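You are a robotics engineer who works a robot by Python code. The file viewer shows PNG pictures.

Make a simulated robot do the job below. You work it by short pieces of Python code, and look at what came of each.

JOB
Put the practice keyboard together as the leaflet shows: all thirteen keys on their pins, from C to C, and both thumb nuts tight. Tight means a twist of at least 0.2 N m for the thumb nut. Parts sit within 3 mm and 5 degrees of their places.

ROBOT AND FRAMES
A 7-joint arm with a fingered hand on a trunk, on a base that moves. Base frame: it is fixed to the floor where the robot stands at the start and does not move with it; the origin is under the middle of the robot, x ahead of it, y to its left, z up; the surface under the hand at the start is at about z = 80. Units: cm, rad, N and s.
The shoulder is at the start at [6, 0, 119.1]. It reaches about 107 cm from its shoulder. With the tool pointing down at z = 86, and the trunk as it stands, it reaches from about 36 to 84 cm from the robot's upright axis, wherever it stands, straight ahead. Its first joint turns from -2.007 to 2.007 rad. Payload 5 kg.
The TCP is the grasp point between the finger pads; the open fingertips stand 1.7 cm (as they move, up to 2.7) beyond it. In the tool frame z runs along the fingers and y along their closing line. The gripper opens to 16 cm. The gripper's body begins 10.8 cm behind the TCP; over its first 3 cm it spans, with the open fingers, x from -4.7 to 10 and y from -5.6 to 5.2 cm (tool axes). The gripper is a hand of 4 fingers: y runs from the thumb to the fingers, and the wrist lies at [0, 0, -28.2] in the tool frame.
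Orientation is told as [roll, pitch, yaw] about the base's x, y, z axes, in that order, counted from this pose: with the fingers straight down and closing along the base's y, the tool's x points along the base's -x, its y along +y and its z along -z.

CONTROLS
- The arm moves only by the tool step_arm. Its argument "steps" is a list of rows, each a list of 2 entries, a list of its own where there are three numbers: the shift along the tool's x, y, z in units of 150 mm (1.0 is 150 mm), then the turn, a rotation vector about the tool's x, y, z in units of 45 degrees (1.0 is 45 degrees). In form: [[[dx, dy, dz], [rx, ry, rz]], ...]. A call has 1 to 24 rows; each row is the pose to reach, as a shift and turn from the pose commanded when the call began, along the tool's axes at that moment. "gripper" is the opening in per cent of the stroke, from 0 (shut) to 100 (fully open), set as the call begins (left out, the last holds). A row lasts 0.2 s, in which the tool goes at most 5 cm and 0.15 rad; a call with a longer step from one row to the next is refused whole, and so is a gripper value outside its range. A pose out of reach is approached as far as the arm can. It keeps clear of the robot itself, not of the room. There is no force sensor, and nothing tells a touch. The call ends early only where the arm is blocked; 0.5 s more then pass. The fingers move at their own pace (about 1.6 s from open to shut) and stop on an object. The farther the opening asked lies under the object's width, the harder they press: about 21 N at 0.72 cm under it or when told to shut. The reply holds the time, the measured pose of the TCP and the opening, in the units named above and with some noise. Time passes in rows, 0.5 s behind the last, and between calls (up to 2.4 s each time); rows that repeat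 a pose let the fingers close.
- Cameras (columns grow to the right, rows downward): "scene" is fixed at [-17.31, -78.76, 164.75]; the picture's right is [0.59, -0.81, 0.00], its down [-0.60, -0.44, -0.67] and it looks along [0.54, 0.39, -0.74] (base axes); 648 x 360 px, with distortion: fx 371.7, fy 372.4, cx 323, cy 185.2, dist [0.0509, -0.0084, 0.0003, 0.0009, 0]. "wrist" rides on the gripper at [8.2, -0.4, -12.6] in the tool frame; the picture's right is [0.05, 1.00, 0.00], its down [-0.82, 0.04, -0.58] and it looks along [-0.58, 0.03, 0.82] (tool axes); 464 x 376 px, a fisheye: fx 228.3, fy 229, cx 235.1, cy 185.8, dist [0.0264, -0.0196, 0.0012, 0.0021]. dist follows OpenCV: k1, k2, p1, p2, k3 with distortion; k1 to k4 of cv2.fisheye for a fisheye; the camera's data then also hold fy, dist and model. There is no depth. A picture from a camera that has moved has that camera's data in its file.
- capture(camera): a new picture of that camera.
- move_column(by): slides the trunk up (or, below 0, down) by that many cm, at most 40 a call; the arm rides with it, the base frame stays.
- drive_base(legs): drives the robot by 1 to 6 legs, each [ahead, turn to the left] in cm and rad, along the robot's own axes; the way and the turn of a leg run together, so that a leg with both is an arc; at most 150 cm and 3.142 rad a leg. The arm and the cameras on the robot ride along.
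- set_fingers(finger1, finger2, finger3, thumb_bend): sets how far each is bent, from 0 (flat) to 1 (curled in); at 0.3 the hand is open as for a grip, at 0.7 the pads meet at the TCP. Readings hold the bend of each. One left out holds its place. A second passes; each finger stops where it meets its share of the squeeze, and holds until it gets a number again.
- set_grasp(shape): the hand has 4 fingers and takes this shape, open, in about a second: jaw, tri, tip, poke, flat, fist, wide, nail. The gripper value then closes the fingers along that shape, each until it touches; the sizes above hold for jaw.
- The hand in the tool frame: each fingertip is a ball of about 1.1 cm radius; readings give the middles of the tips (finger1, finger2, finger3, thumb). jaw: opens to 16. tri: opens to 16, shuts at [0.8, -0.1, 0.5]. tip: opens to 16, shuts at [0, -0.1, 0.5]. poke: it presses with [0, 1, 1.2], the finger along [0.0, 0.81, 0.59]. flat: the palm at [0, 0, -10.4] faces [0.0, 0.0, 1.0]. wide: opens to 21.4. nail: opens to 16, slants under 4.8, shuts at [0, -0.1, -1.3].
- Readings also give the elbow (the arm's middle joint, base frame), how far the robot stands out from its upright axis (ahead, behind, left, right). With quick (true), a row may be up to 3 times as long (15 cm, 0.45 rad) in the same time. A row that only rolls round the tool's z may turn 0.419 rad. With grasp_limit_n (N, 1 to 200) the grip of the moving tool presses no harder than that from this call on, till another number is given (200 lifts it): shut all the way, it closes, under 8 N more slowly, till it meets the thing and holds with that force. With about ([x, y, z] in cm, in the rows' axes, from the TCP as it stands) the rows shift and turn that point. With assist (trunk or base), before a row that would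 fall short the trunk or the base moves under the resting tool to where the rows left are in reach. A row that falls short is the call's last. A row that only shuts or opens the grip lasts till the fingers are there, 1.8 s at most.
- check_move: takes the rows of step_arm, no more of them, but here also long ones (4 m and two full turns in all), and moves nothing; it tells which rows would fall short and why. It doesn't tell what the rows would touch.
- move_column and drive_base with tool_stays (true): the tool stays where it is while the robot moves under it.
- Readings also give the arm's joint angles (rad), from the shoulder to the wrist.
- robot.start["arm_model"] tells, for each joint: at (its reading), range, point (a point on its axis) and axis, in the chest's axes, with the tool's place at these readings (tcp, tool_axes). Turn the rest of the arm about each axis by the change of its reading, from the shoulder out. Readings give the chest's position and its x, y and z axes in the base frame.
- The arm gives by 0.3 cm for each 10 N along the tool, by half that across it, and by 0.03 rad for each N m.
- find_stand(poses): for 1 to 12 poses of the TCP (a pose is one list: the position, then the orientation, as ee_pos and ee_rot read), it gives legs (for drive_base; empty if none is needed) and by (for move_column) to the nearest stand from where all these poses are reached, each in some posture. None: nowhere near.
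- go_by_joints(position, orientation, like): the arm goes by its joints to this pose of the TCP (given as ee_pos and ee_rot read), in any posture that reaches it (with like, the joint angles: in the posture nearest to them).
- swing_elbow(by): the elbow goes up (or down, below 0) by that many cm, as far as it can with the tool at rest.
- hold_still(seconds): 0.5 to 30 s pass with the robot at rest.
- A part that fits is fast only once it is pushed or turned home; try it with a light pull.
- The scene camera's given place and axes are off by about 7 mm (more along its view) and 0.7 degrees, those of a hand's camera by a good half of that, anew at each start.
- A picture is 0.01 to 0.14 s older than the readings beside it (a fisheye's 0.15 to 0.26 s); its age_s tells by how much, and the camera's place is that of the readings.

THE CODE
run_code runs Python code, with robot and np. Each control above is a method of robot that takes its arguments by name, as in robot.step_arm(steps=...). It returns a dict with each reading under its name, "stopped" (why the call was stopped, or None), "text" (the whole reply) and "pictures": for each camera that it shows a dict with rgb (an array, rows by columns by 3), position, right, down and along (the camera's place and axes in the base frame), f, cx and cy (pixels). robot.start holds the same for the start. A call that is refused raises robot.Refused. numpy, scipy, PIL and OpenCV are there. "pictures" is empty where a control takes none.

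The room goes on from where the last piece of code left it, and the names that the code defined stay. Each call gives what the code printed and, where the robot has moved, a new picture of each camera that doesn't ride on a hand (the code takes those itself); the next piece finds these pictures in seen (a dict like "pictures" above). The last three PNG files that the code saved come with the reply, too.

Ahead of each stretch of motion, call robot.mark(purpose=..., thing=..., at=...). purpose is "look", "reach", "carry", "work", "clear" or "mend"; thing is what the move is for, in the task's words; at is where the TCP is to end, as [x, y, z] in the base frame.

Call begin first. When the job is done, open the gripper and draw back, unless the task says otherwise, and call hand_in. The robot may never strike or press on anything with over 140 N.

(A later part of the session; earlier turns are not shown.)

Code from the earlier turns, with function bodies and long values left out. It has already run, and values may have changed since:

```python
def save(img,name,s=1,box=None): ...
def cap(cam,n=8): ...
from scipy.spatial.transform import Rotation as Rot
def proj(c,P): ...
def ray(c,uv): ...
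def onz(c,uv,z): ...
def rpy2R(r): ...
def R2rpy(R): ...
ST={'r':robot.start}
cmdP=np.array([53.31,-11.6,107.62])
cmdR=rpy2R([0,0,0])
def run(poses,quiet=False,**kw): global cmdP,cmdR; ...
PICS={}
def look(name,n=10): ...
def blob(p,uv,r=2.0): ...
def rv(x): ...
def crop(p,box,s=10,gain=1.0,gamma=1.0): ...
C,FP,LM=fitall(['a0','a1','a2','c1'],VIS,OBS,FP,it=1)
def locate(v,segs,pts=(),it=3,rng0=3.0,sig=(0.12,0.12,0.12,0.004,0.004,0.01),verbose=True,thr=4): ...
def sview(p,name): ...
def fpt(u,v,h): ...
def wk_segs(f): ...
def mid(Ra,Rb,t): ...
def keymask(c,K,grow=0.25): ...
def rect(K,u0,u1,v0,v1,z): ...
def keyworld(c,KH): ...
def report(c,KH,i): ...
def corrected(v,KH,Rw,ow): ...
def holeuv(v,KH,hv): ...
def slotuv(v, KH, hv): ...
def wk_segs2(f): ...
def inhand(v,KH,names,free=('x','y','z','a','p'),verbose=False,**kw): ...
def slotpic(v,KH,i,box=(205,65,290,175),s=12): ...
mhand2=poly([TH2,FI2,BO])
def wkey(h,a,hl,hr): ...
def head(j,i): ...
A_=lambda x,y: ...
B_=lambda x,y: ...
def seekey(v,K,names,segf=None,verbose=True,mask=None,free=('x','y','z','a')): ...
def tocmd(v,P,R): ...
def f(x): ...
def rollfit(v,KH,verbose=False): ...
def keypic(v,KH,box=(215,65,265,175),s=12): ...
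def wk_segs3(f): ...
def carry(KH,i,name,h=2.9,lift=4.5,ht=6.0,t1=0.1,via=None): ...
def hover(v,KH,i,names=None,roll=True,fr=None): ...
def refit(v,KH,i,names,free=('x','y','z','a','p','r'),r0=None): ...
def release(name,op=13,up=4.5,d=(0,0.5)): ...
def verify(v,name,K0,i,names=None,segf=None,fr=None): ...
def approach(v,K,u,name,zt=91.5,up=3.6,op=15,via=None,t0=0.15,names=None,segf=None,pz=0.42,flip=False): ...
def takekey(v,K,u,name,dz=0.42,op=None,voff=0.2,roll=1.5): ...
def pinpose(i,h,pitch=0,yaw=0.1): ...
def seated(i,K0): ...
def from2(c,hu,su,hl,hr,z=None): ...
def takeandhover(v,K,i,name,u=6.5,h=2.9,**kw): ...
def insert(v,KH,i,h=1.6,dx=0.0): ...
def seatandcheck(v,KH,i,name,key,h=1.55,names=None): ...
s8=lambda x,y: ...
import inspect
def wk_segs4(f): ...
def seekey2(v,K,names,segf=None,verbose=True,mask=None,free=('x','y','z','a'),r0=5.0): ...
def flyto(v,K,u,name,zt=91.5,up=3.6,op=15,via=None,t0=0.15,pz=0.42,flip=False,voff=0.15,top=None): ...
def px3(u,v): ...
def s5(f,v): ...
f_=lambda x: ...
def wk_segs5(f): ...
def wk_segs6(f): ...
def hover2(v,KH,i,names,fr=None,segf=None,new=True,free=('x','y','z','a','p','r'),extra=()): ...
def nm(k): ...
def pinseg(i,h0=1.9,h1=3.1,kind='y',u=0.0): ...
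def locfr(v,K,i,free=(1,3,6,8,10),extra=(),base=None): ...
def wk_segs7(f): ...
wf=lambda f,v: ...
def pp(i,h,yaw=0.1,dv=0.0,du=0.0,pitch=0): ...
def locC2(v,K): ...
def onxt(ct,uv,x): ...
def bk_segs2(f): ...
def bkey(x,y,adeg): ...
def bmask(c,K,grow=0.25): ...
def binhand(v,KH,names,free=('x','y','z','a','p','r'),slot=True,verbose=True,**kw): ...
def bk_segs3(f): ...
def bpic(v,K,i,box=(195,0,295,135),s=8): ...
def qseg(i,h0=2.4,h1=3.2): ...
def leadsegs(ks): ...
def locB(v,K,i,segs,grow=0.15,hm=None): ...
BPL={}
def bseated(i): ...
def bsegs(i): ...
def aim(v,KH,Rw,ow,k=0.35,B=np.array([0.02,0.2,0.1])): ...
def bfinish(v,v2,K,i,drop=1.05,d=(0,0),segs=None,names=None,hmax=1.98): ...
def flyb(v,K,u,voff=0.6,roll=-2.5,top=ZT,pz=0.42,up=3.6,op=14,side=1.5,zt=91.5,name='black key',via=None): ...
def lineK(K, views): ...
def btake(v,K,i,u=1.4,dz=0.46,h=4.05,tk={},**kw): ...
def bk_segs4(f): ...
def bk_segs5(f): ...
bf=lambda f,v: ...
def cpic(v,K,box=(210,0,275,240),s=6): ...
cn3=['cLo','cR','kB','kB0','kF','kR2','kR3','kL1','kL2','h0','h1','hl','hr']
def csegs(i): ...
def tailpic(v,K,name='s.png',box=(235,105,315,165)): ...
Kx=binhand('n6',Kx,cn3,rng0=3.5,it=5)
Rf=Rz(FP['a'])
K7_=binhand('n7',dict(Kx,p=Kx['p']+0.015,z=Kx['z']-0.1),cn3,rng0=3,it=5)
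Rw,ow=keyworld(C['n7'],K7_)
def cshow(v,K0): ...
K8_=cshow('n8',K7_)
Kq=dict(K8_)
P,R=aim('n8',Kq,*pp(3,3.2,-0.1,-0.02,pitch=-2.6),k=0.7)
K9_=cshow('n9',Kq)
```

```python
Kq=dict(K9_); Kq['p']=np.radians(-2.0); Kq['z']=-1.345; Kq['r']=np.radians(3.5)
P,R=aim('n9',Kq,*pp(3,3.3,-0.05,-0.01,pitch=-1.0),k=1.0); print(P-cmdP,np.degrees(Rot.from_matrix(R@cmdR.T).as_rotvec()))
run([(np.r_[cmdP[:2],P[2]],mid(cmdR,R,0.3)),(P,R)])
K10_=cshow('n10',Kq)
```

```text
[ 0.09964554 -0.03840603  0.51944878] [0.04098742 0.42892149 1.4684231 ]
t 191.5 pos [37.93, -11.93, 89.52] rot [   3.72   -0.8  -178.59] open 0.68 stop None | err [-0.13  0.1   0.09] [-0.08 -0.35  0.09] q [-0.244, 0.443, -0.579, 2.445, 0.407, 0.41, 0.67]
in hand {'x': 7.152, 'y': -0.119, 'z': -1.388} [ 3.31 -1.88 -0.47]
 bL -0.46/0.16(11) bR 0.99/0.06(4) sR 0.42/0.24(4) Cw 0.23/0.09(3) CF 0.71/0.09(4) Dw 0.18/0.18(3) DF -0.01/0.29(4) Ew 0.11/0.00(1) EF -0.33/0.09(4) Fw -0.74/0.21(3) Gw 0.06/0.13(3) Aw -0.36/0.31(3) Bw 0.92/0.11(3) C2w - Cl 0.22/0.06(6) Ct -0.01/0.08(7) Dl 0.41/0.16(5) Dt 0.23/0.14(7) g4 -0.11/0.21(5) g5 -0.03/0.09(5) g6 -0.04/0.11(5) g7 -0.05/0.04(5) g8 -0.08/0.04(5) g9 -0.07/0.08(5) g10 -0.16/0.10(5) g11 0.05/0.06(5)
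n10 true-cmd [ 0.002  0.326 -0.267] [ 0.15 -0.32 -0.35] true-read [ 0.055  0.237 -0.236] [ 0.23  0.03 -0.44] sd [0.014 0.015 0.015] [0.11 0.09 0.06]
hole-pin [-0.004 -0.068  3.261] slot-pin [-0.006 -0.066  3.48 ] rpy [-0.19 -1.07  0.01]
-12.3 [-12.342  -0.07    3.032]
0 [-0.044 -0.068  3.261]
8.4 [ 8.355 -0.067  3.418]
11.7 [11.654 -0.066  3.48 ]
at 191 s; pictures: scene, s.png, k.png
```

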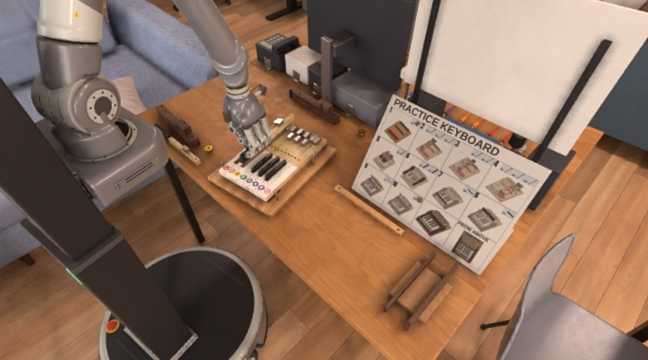

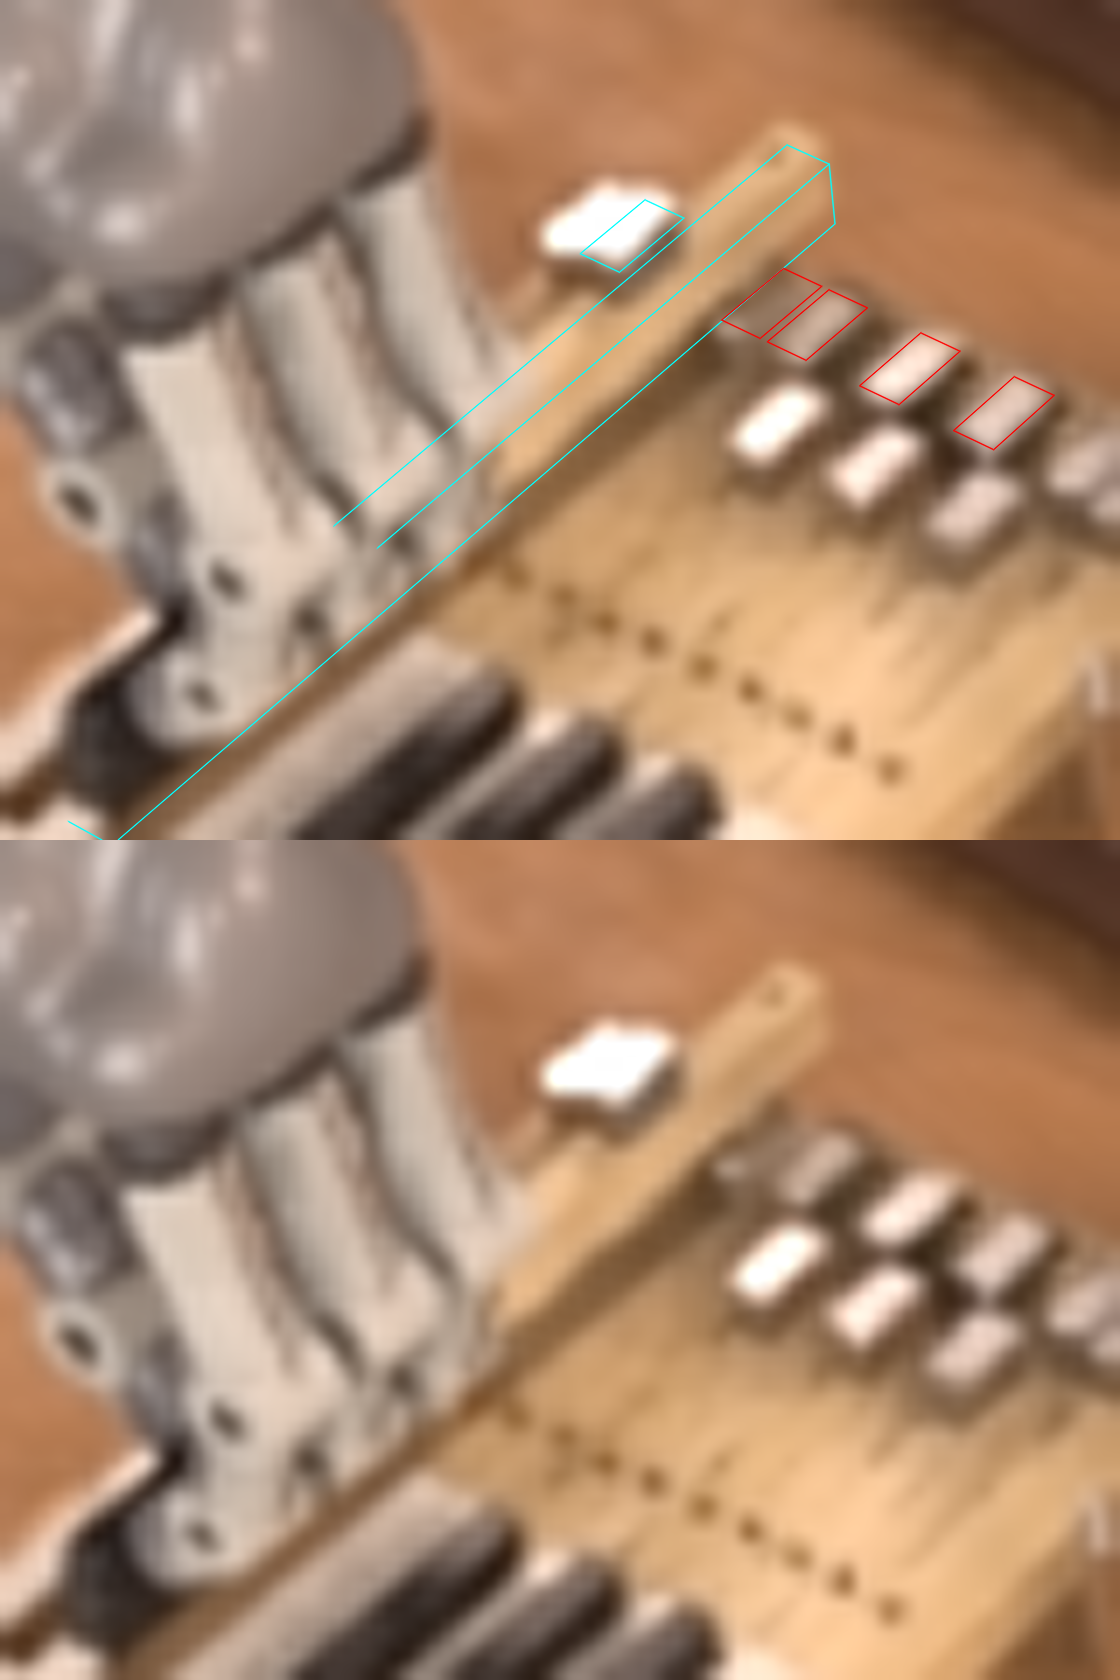

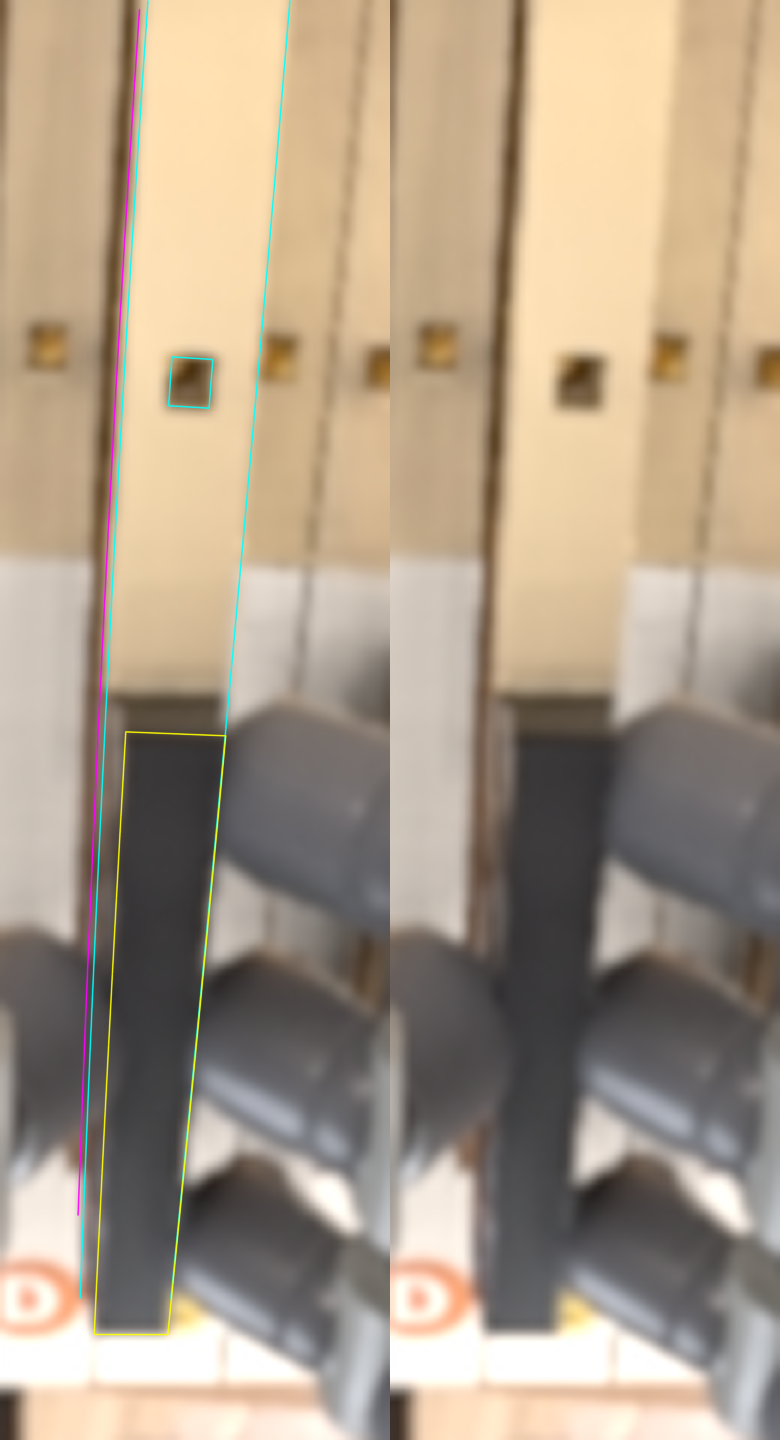

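```python
robot.mark(purpose='carry',thing='black key',at=list(map(float,cmdP+[0,0,-1.8])))
P0=cmdP.copy(); R0=cmdR.copy(); Rp=rv(Rf[:,1]*np.radians(1.5))@R0
run([(P0+[0.03,0.01,-0.25],mid(R0,Rp,0.5)),(P0+[0.06,0.015,-0.6],Rp)])
K11_=cshow('n11',K10_)
```

```text
t 192.4 pos [38.04, -11.91, 88.78] rot [   3.5    -2.46 -178.82] open 0.68 stop None | err [-0.08  0.11 -0.05] [  -6.12   -5.54 -178.6 ] q [-0.241, 0.476, -0.574, 2.423, 0.401, 0.436, 0.67]
in hand {'x': 7.154, 'y': -0.119, 'z': -1.382} [ 2.74 -1.85 -0.39]
 bL -0.08/0.46(7) bR - sR -0.18/0.00(1) Cw -0.14/0.00(1) CF - Dw - DF - Ew - EF - Fw - Gw - Aw - Bw - C2w - Cl - Ct - Dl 0.98/0.00(1) Dt - g4 - g5 - g6 -0.19/0.75(3) g7 - g8 0.53/0.00(1) g9 - g10 - g11 -
n11 true-cmd [8.028 0.949 0.885] [  -6.12   -5.52 -177.65] true-read [-0.114 -0.127  1.24 ] [0.03 0.05 0.95] sd [0.038 0.035 0.085] [0.17 0.18 0.18]
hole-pin [-6.36   0.325  4.098] slot-pin [-29.75   -0.19    4.771] rpy [  -5.01   -4.   -177.29]
-12.3 [5.867 0.865 3.392]
0 [-6.4    0.325  4.098]
8.4 [-14.778  -0.045   4.581]
11.7 [-18.07  -0.19   4.77]
at 192 s; pictures: scene, s.png, k.png
```

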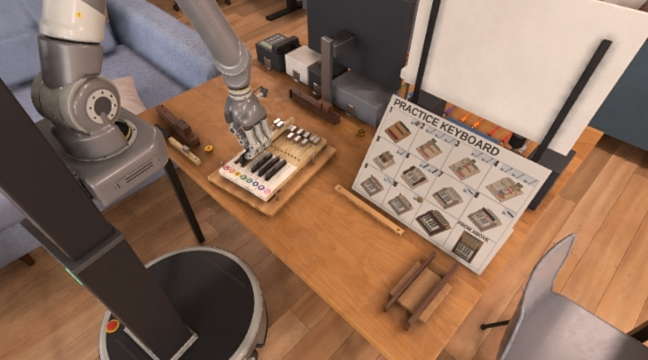

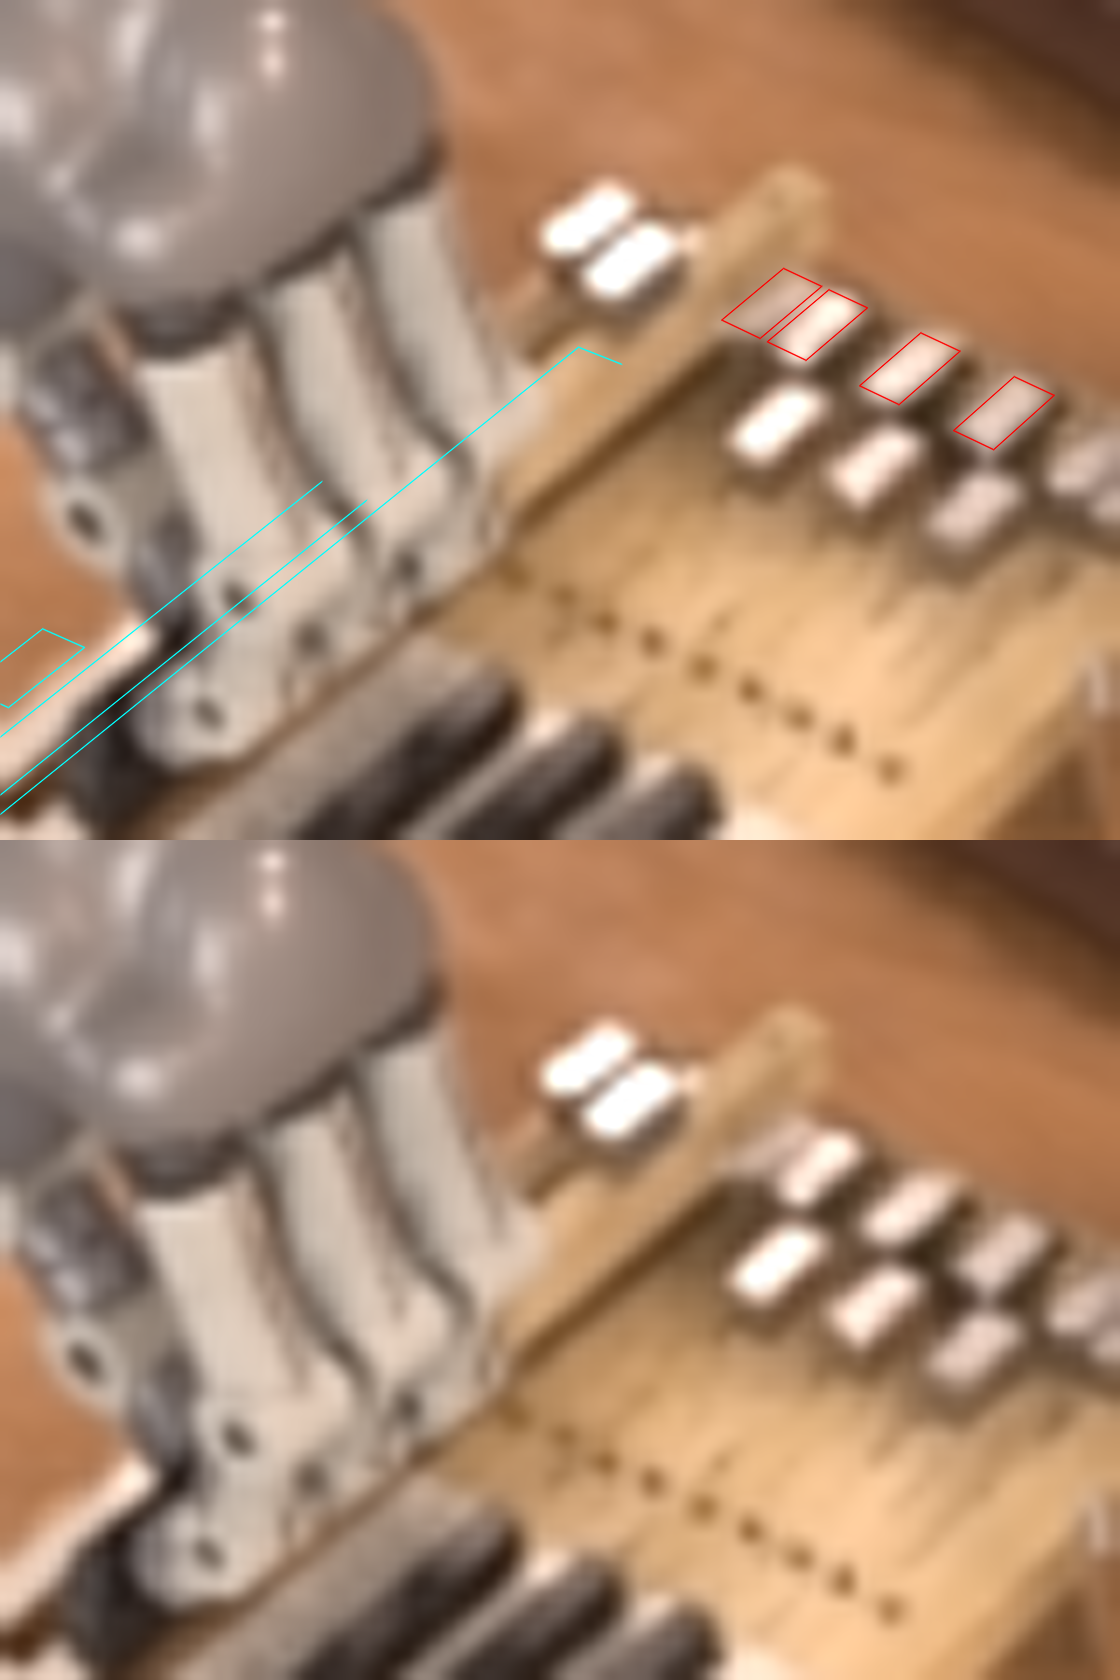

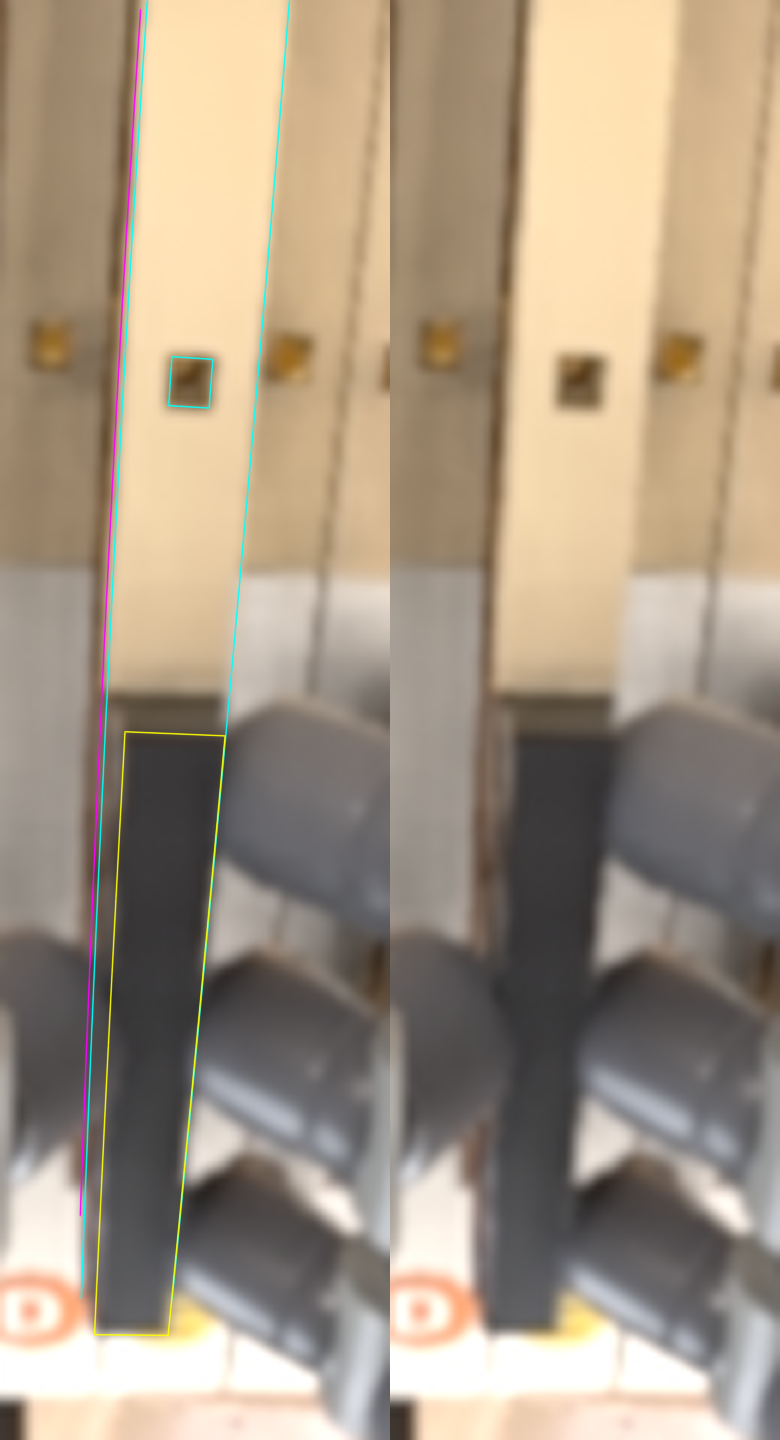

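```python
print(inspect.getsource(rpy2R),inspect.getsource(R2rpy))
R0=np.diag([-1.,1,-1])
print(np.round(np.degrees(Rot.from_matrix(rpy2R(ST['r']['ee_rot'])@cmdR.T).as_rotvec()),2))
PICS['n11']['eR']=rpy2R(ST['r']['ee_rot'])
a,b=locB('n11',K11_,3,csegs(3))
Rw,ow=keyworld(C['n11'],K11_)
for u in (-12.3,0,8.4,11.7): print(u,np.round(Rf.T@(ow+Rw@[u,0,-1.8]-fpt(0,FP['v0']-3*FP['pitch'],1.09)),3))
```

```text
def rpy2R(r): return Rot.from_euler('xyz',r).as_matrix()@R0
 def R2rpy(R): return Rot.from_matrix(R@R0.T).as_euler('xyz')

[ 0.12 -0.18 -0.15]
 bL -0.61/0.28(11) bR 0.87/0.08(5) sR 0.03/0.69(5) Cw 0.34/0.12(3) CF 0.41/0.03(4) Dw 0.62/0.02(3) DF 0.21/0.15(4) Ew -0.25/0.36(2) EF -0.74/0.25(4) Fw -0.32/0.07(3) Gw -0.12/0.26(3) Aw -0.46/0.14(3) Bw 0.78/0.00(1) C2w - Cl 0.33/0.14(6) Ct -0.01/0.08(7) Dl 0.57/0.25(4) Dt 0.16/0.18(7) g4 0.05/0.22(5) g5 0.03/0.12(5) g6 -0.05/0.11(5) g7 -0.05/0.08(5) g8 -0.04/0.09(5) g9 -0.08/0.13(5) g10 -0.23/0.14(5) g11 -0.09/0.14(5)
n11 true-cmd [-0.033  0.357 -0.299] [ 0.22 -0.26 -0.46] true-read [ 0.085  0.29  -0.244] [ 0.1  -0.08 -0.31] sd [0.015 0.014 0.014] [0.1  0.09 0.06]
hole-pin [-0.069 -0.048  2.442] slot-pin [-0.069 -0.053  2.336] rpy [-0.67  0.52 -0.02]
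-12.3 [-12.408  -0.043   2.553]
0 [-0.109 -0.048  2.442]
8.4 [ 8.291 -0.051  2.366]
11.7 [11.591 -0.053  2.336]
at 192 s; pictures: none, as the robot has not moved
```

```python
P0=cmdP.copy(); run([(P0+[0.06,0.03,-x],cmdR) for x in (0.25,0.6,1.0,1.35)])
K12_=cshow('n12',K11_)
```

```text
t 194.2 pos [38.19, -11.92, 87.59] rot [   3.44   -2.58 -178.71] open 0.67 stop None | err [0.01 0.07 0.11] [ 0.18 -0.07 -0.04] q [-0.206, 0.51, -0.532, 2.417, 0.443, 0.405, 0.653]
in hand {'x': 7.161, 'y': -0.169, 'z': -1.378} [ 2.03 -1.9  -0.64]
 bL -0.50/0.24(11) bR 1.24/0.05(4) sR -0.14/0.67(3) Cw 0.30/0.03(3) CF 0.42/0.03(4) Dw 0.29/0.29(3) DF -0.03/0.10(4) Ew -0.26/0.22(3) EF -0.12/0.06(4) Fw -0.28/0.34(3) Gw -0.00/0.35(3) Aw -0.73/0.04(3) Bw 0.79/0.00(1) C2w - Cl 0.23/0.10(5) Ct 0.06/0.06(7) Dl 0.63/0.43(4) Dt 0.18/0.10(7) g4 -0.07/0.10(5) g5 -0.00/0.07(5) g6 -0.02/0.13(5) g7 -0.05/0.08(5) g8 -0.04/0.07(5) g9 -0.07/0.10(5) g10 -0.22/0.13(5) g11 0.02/0.09(5)
n12 true-cmd [-0.045  0.39  -0.218] [ 0.33 -0.08 -0.43] true-read [-0.027  0.291 -0.326] [ 0.15 -0.02 -0.39] sd [0.011 0.011 0.011] [0.09 0.07 0.06]
hole-pin [-0.022 -0.046  1.158] slot-pin [-0.022 -0.093  1.031] rpy [-1.29  0.62 -0.22]
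-12.3 [-1.2361e+01  3.0000e-03  1.2910e+00]
0 [-0.062 -0.046  1.158]
8.4 [ 8.338 -0.079  1.067]
11.7 [11.638 -0.093  1.031]
at 194 s; pictures: scene, s.png, k.png
```

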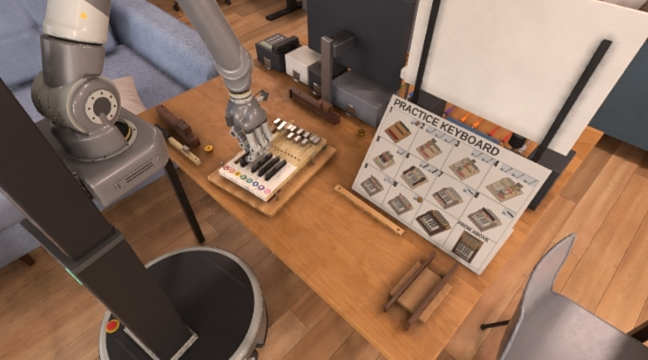

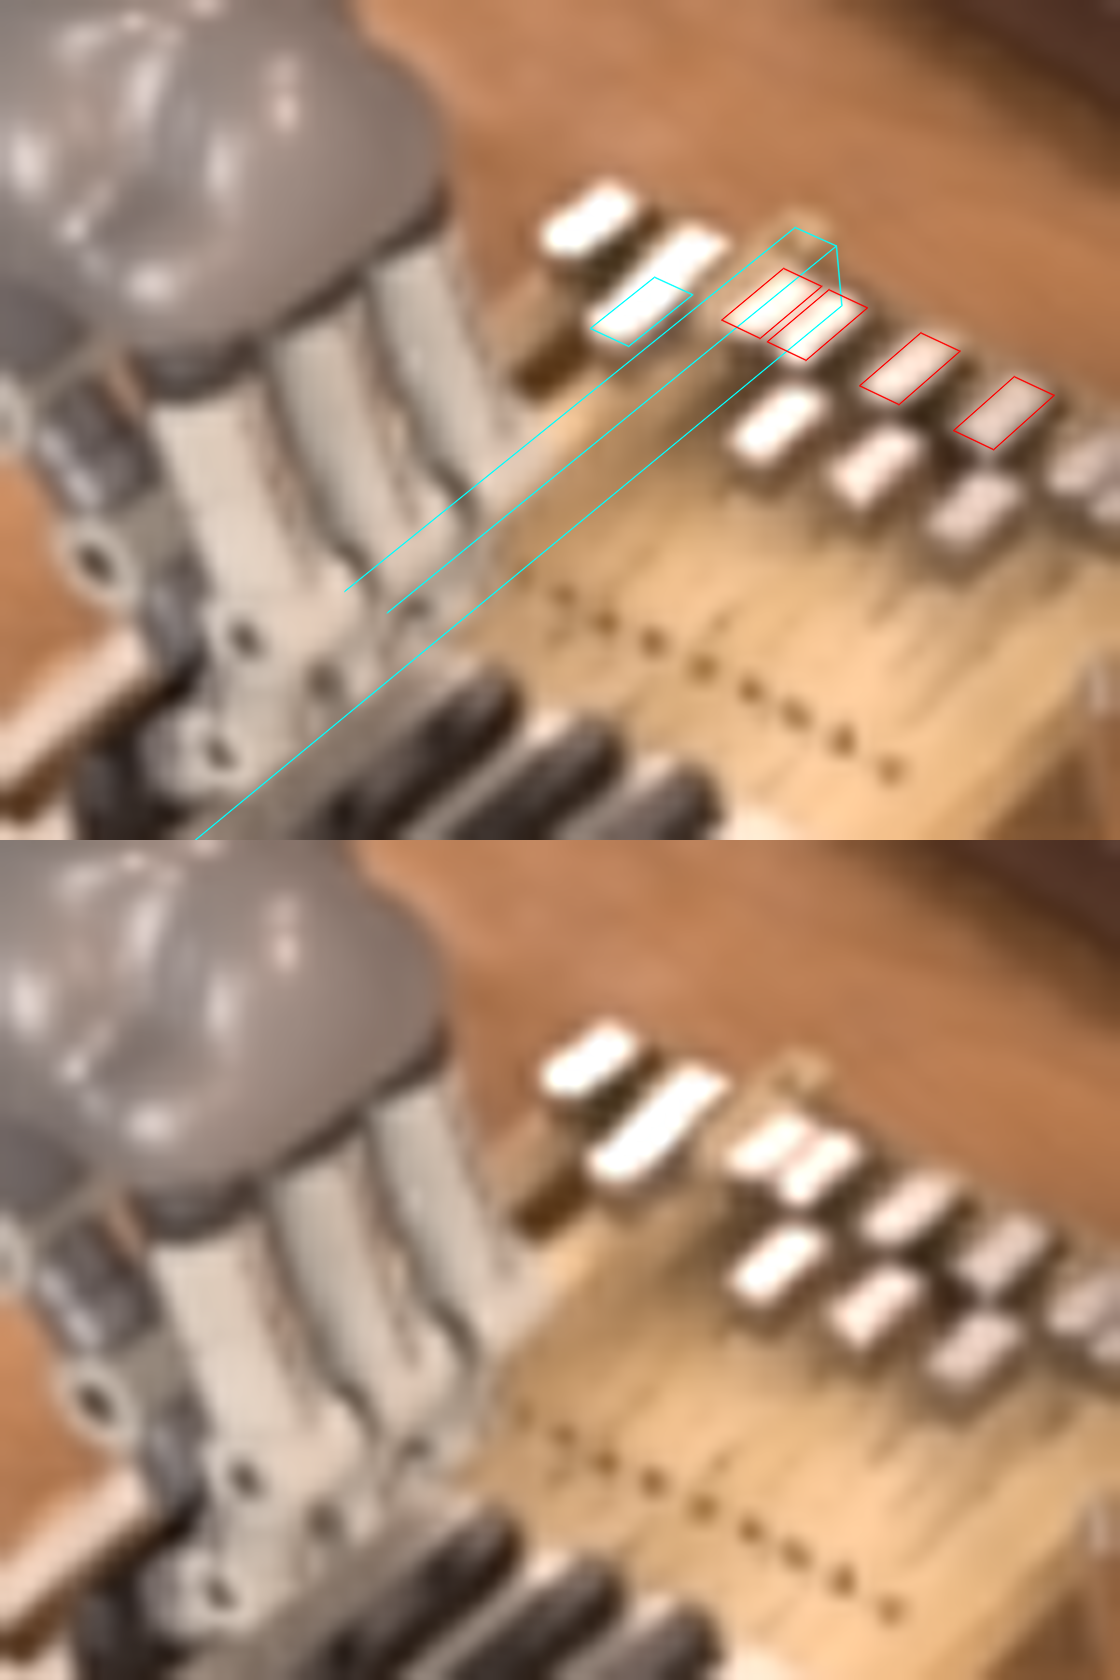

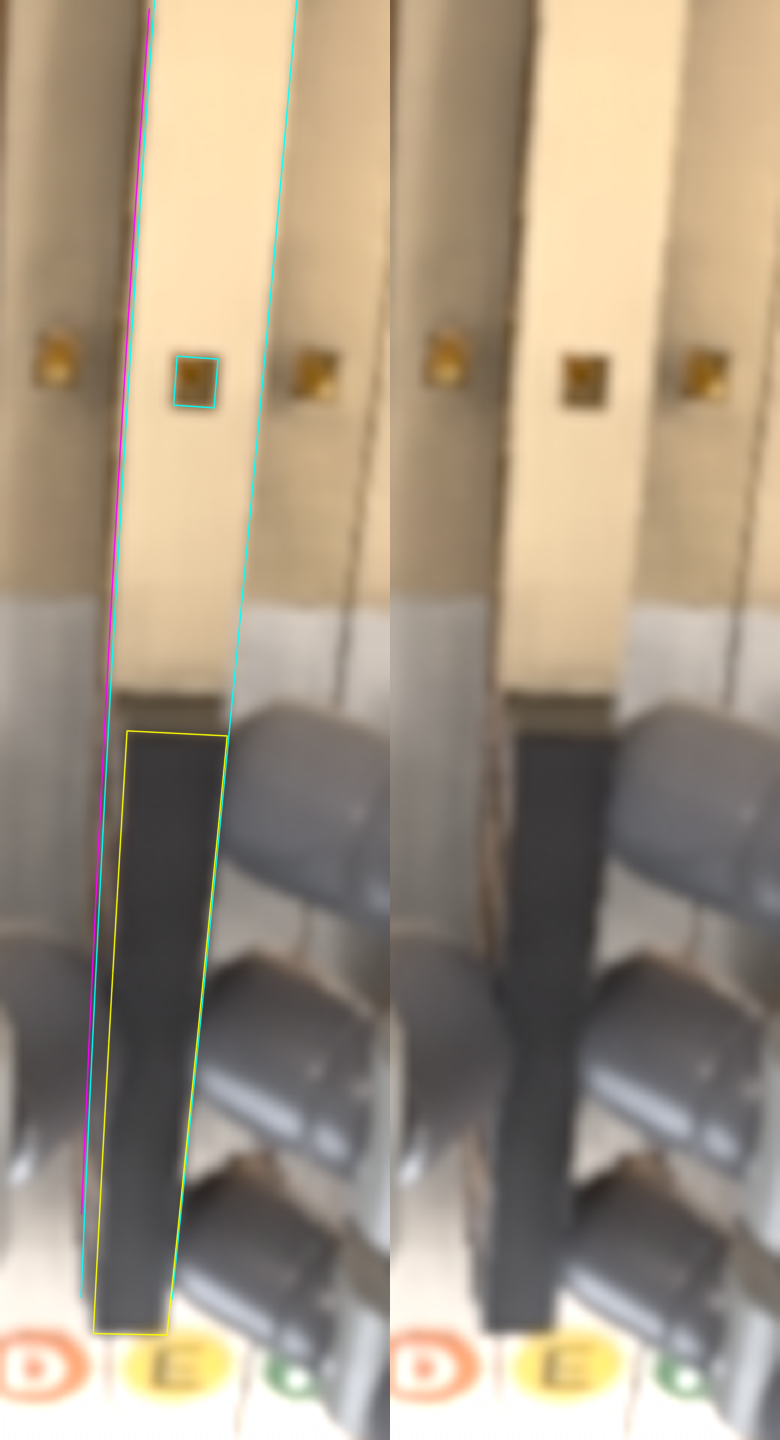

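```python
P0=cmdP.copy(); robot.mark(purpose='clear',thing='black key',at=list(map(float,P0+[0,0.4,4.4])))
run([(P0,cmdR),(P0+[0,0,0.15],cmdR),(P0+[0,0,0.9],cmdR),(P0+[0,0.1,2.6],cmdR),(P0+[0,0.4,4.4],cmdR)],gripper=12)
p=look('n13',12); BPL[3]=bseated(3); save(p['rgb'],'w.png',3)
ps=cap('scene',14); cs=sview(ps,'S13'); save(crop(ps,(140,90,340,220),7,1.2,0.85),'s.png')
```

```text
t 196.5 pos [38.31, -11.52, 92.13] rot [   3.44   -2.41 -178.71] open 1.82 stop None | err [0.13 0.07 0.25] [ 0.18 -0.24 -0.03] q [-0.361, 0.394, -0.693, 2.423, 0.271, 0.536, 0.745]
at 197 s; pictures: scene, w.png, s.png
```

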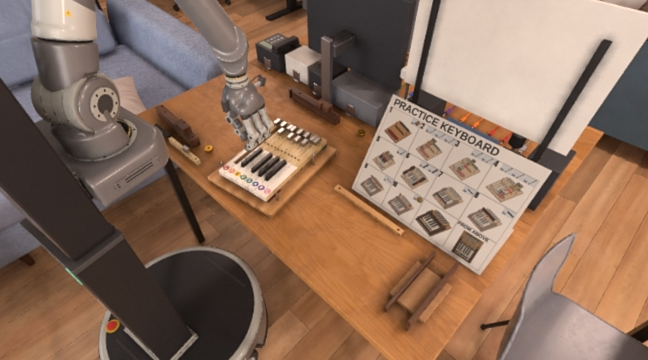

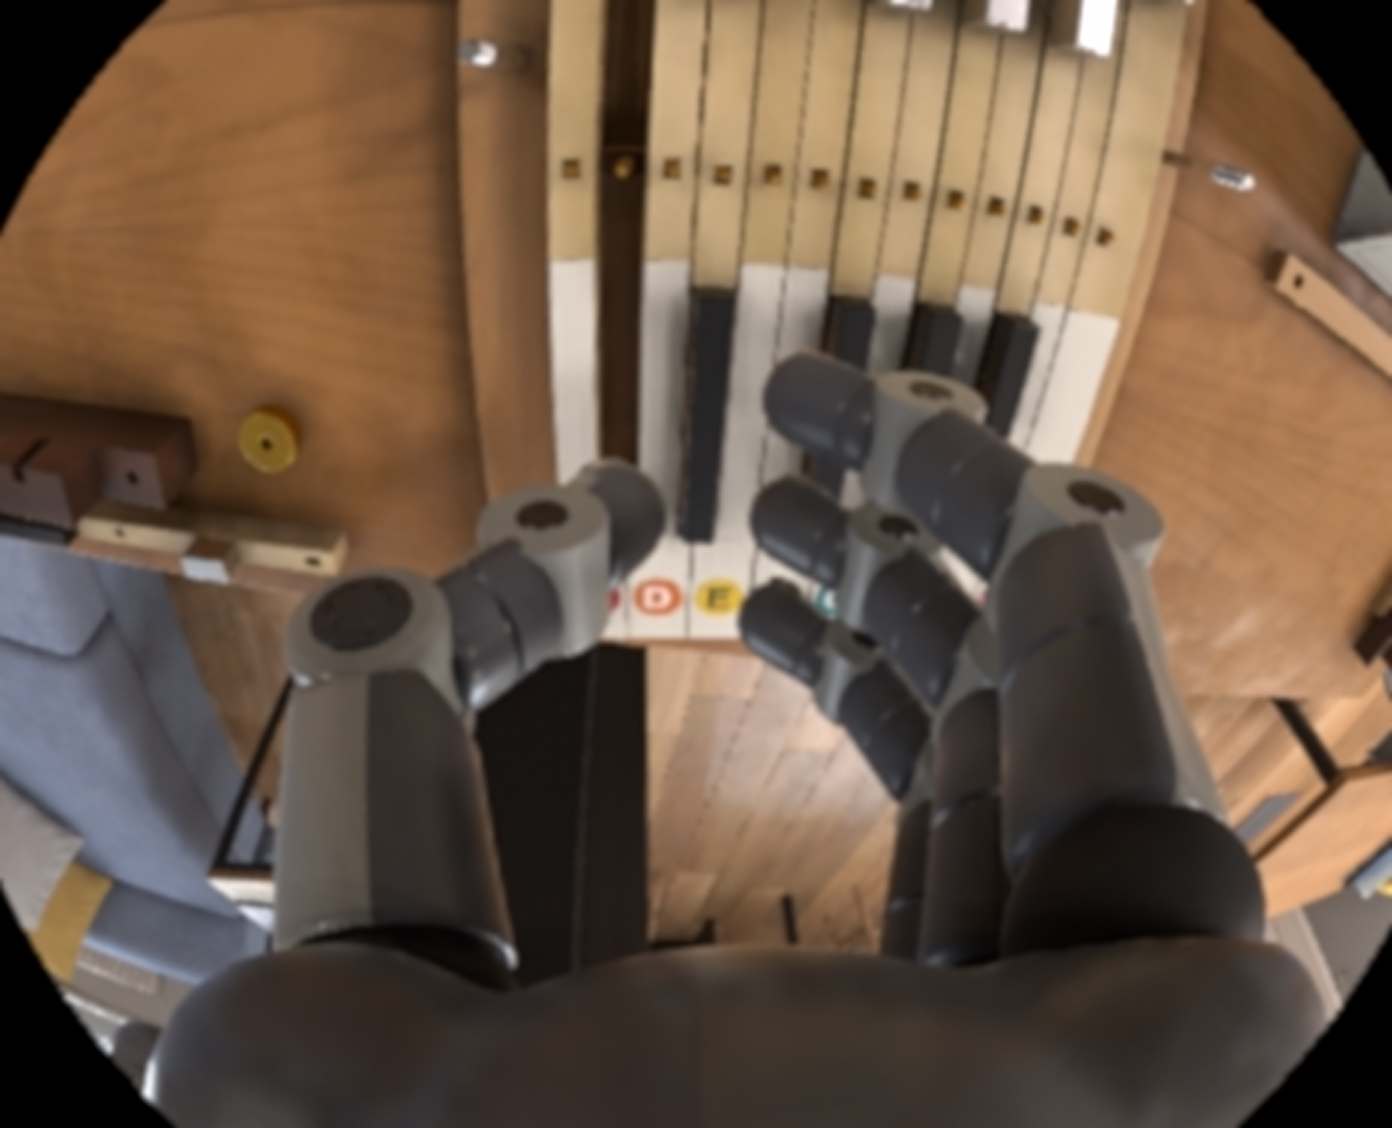

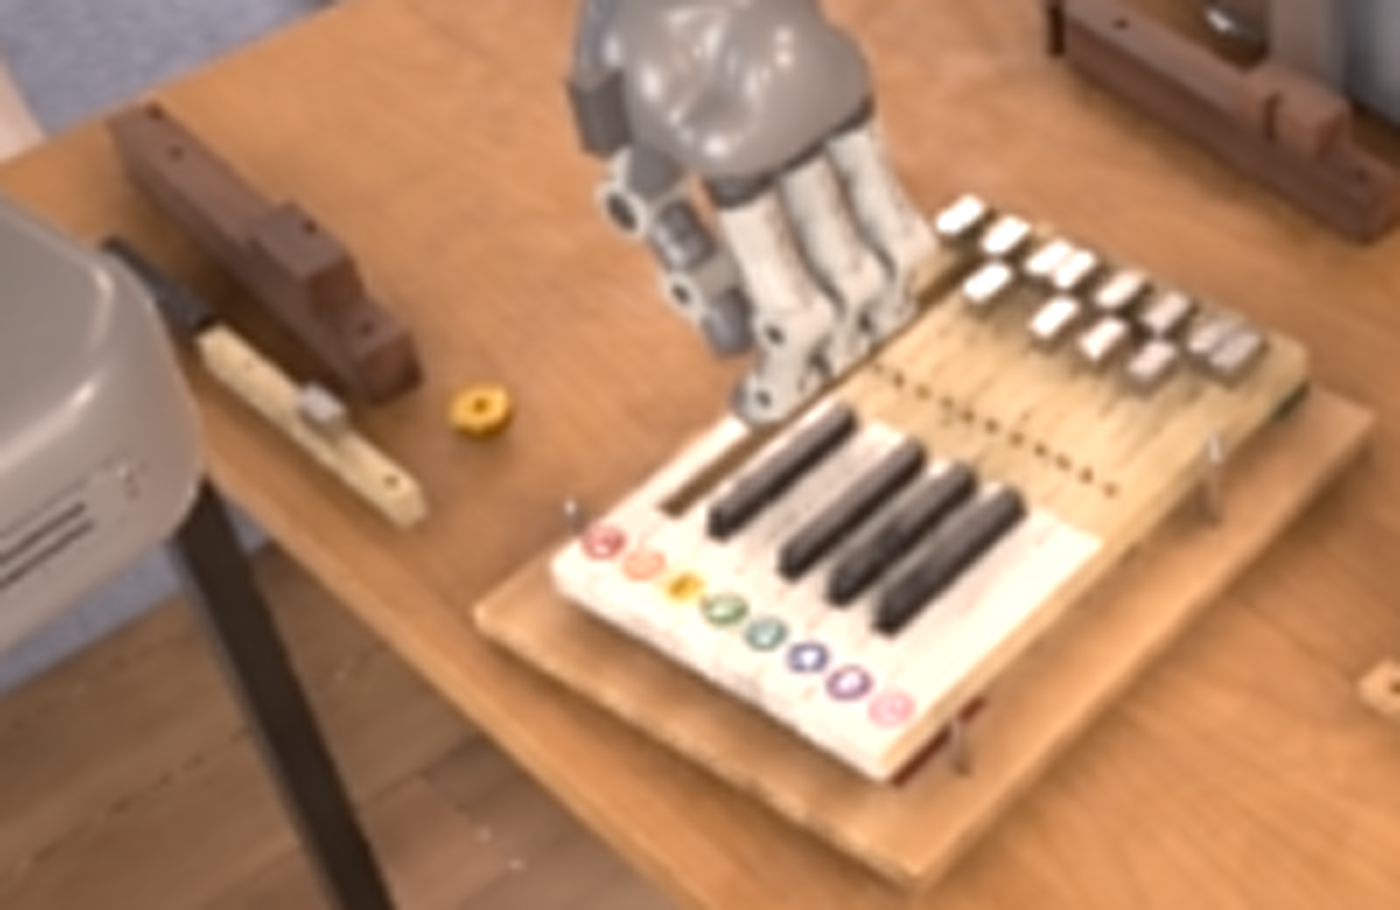

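```python
p=PICS['n13']; p['mask']=mhand2; locate('n13',csegs(1),sig=(0.2,0.2,0.2,0.003,0.003,0.01),verbose=False)
def triv(d):
    A=np.zeros((3,3)); b=np.zeros(3)
    for v,uv in d.items():
        r=ray(C[v],np.array(uv,float)); r=r/np.linalg.norm(r); M=np.eye(3)-np.outer(r,r); A+=M; b+=M@np.array(C[v]['position'])
    X=np.linalg.solve(A,b); return X,np.round([np.linalg.norm(proj(C[v],X)-uv) for v,uv in d.items()],1)
def sp(u,v,box=(140,90),s=7): return np.array([(u+0.5)/s-0.5+box[0],(v+0.5)/s-0.5+box[1]])
def bl(v,q,r=2.5): return blob(PICS[v],px3(*q),r)
print('K4 hole',triv({'n13':bl('n13',(120,532),2),'n4':bl('n4',(85,582),2),'n6':bl('n6',(60,613),2),'m7':bl('m7',(121,683),2)}))
print('K4 slot',triv({'n13':bl('n13',(313,562)),'n4':bl('n4',(283,612)),'n6':bl('n6',(260,652)),'m3':bl('m3',(272,741)),'S13':sp(391,483)}))
print('W2 hole',triv({'n13':bl('n13',(132,477)),'n4':bl('n4',(96,523)),'n6':bl('n6',(62,555)),'m7':bl('m7',(126,648)),'m3':bl('m3',(110,675)),'S13':sp(367,327)}))
print('W2 front hole',triv({'h1':bl('h1',(334,493),4),'S13':sp(177,152)}))
print('nut',triv({'n13':bl('n13',(267,443),2),'n4':bl('n4',(231,487),2),'n6':bl('n6',(201,521),2),'m7':bl('m7',(235,626),2),'h1':bl('h1',(513,878),1.5),'S13':sp(480,405)}))
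for v,q in (('n13',(120,532)),('n4',(85,582)),('n13',(313,562)),('n4',(283,612))): print(v,np.round(onz(C[v],bl(v,q,2),81.5),2))
save(crop(PICS['h1'],(60,80,200,320),6,1.7,0.7),'k.png')
save(np.vstack([crop(PICS['n13'],(0,120,130,200),10,1.7,0.7),crop(PICS['m7'],(0,175,130,255),10,1.7,0.7)]),'w.png')
```

```text
n13 true-cmd [ 0.111  0.372 -0.009] [ 0.15 -0.32 -0.33] true-read [ 0.001  0.278 -0.229] [-0.04 -0.08 -0.3 ] sd [0.019 0.019 0.016] [0.1  0.09 0.07]
K4 hole (array([30.23174345, 16.90980251, 81.2369162 ]), array([0.1, 0.3, 1.2, 1. ]))
K4 slot (array([28.8612043 ,  5.20623078, 81.33196219]), array([0.4, 0.3, 0.7, 1. , 0.1]))
W2 hole (array([34.45975415, 12.53585507, 83.02116176]), array([0.3, 0.2, 0.5, 0.4, 0.3, 0.3]))
W2 front hole (array([37.48866796, 30.05970329, 83.67199995]), array([1.3, 0.3]))
nut (array([34.84609883,  5.83572341, 81.37495715]), array([0.4, 0.5, 0.3, 0.6, 1.1, 0.1]))
n13 [30.43 16.58 81.5 ]
n4 [30.38 16.61 81.5 ]
n13 [28.94  5.08 81.5 ]
n4 [28.96  5.08 81.5 ]
at 197 s; pictures: k.png, w.png
```

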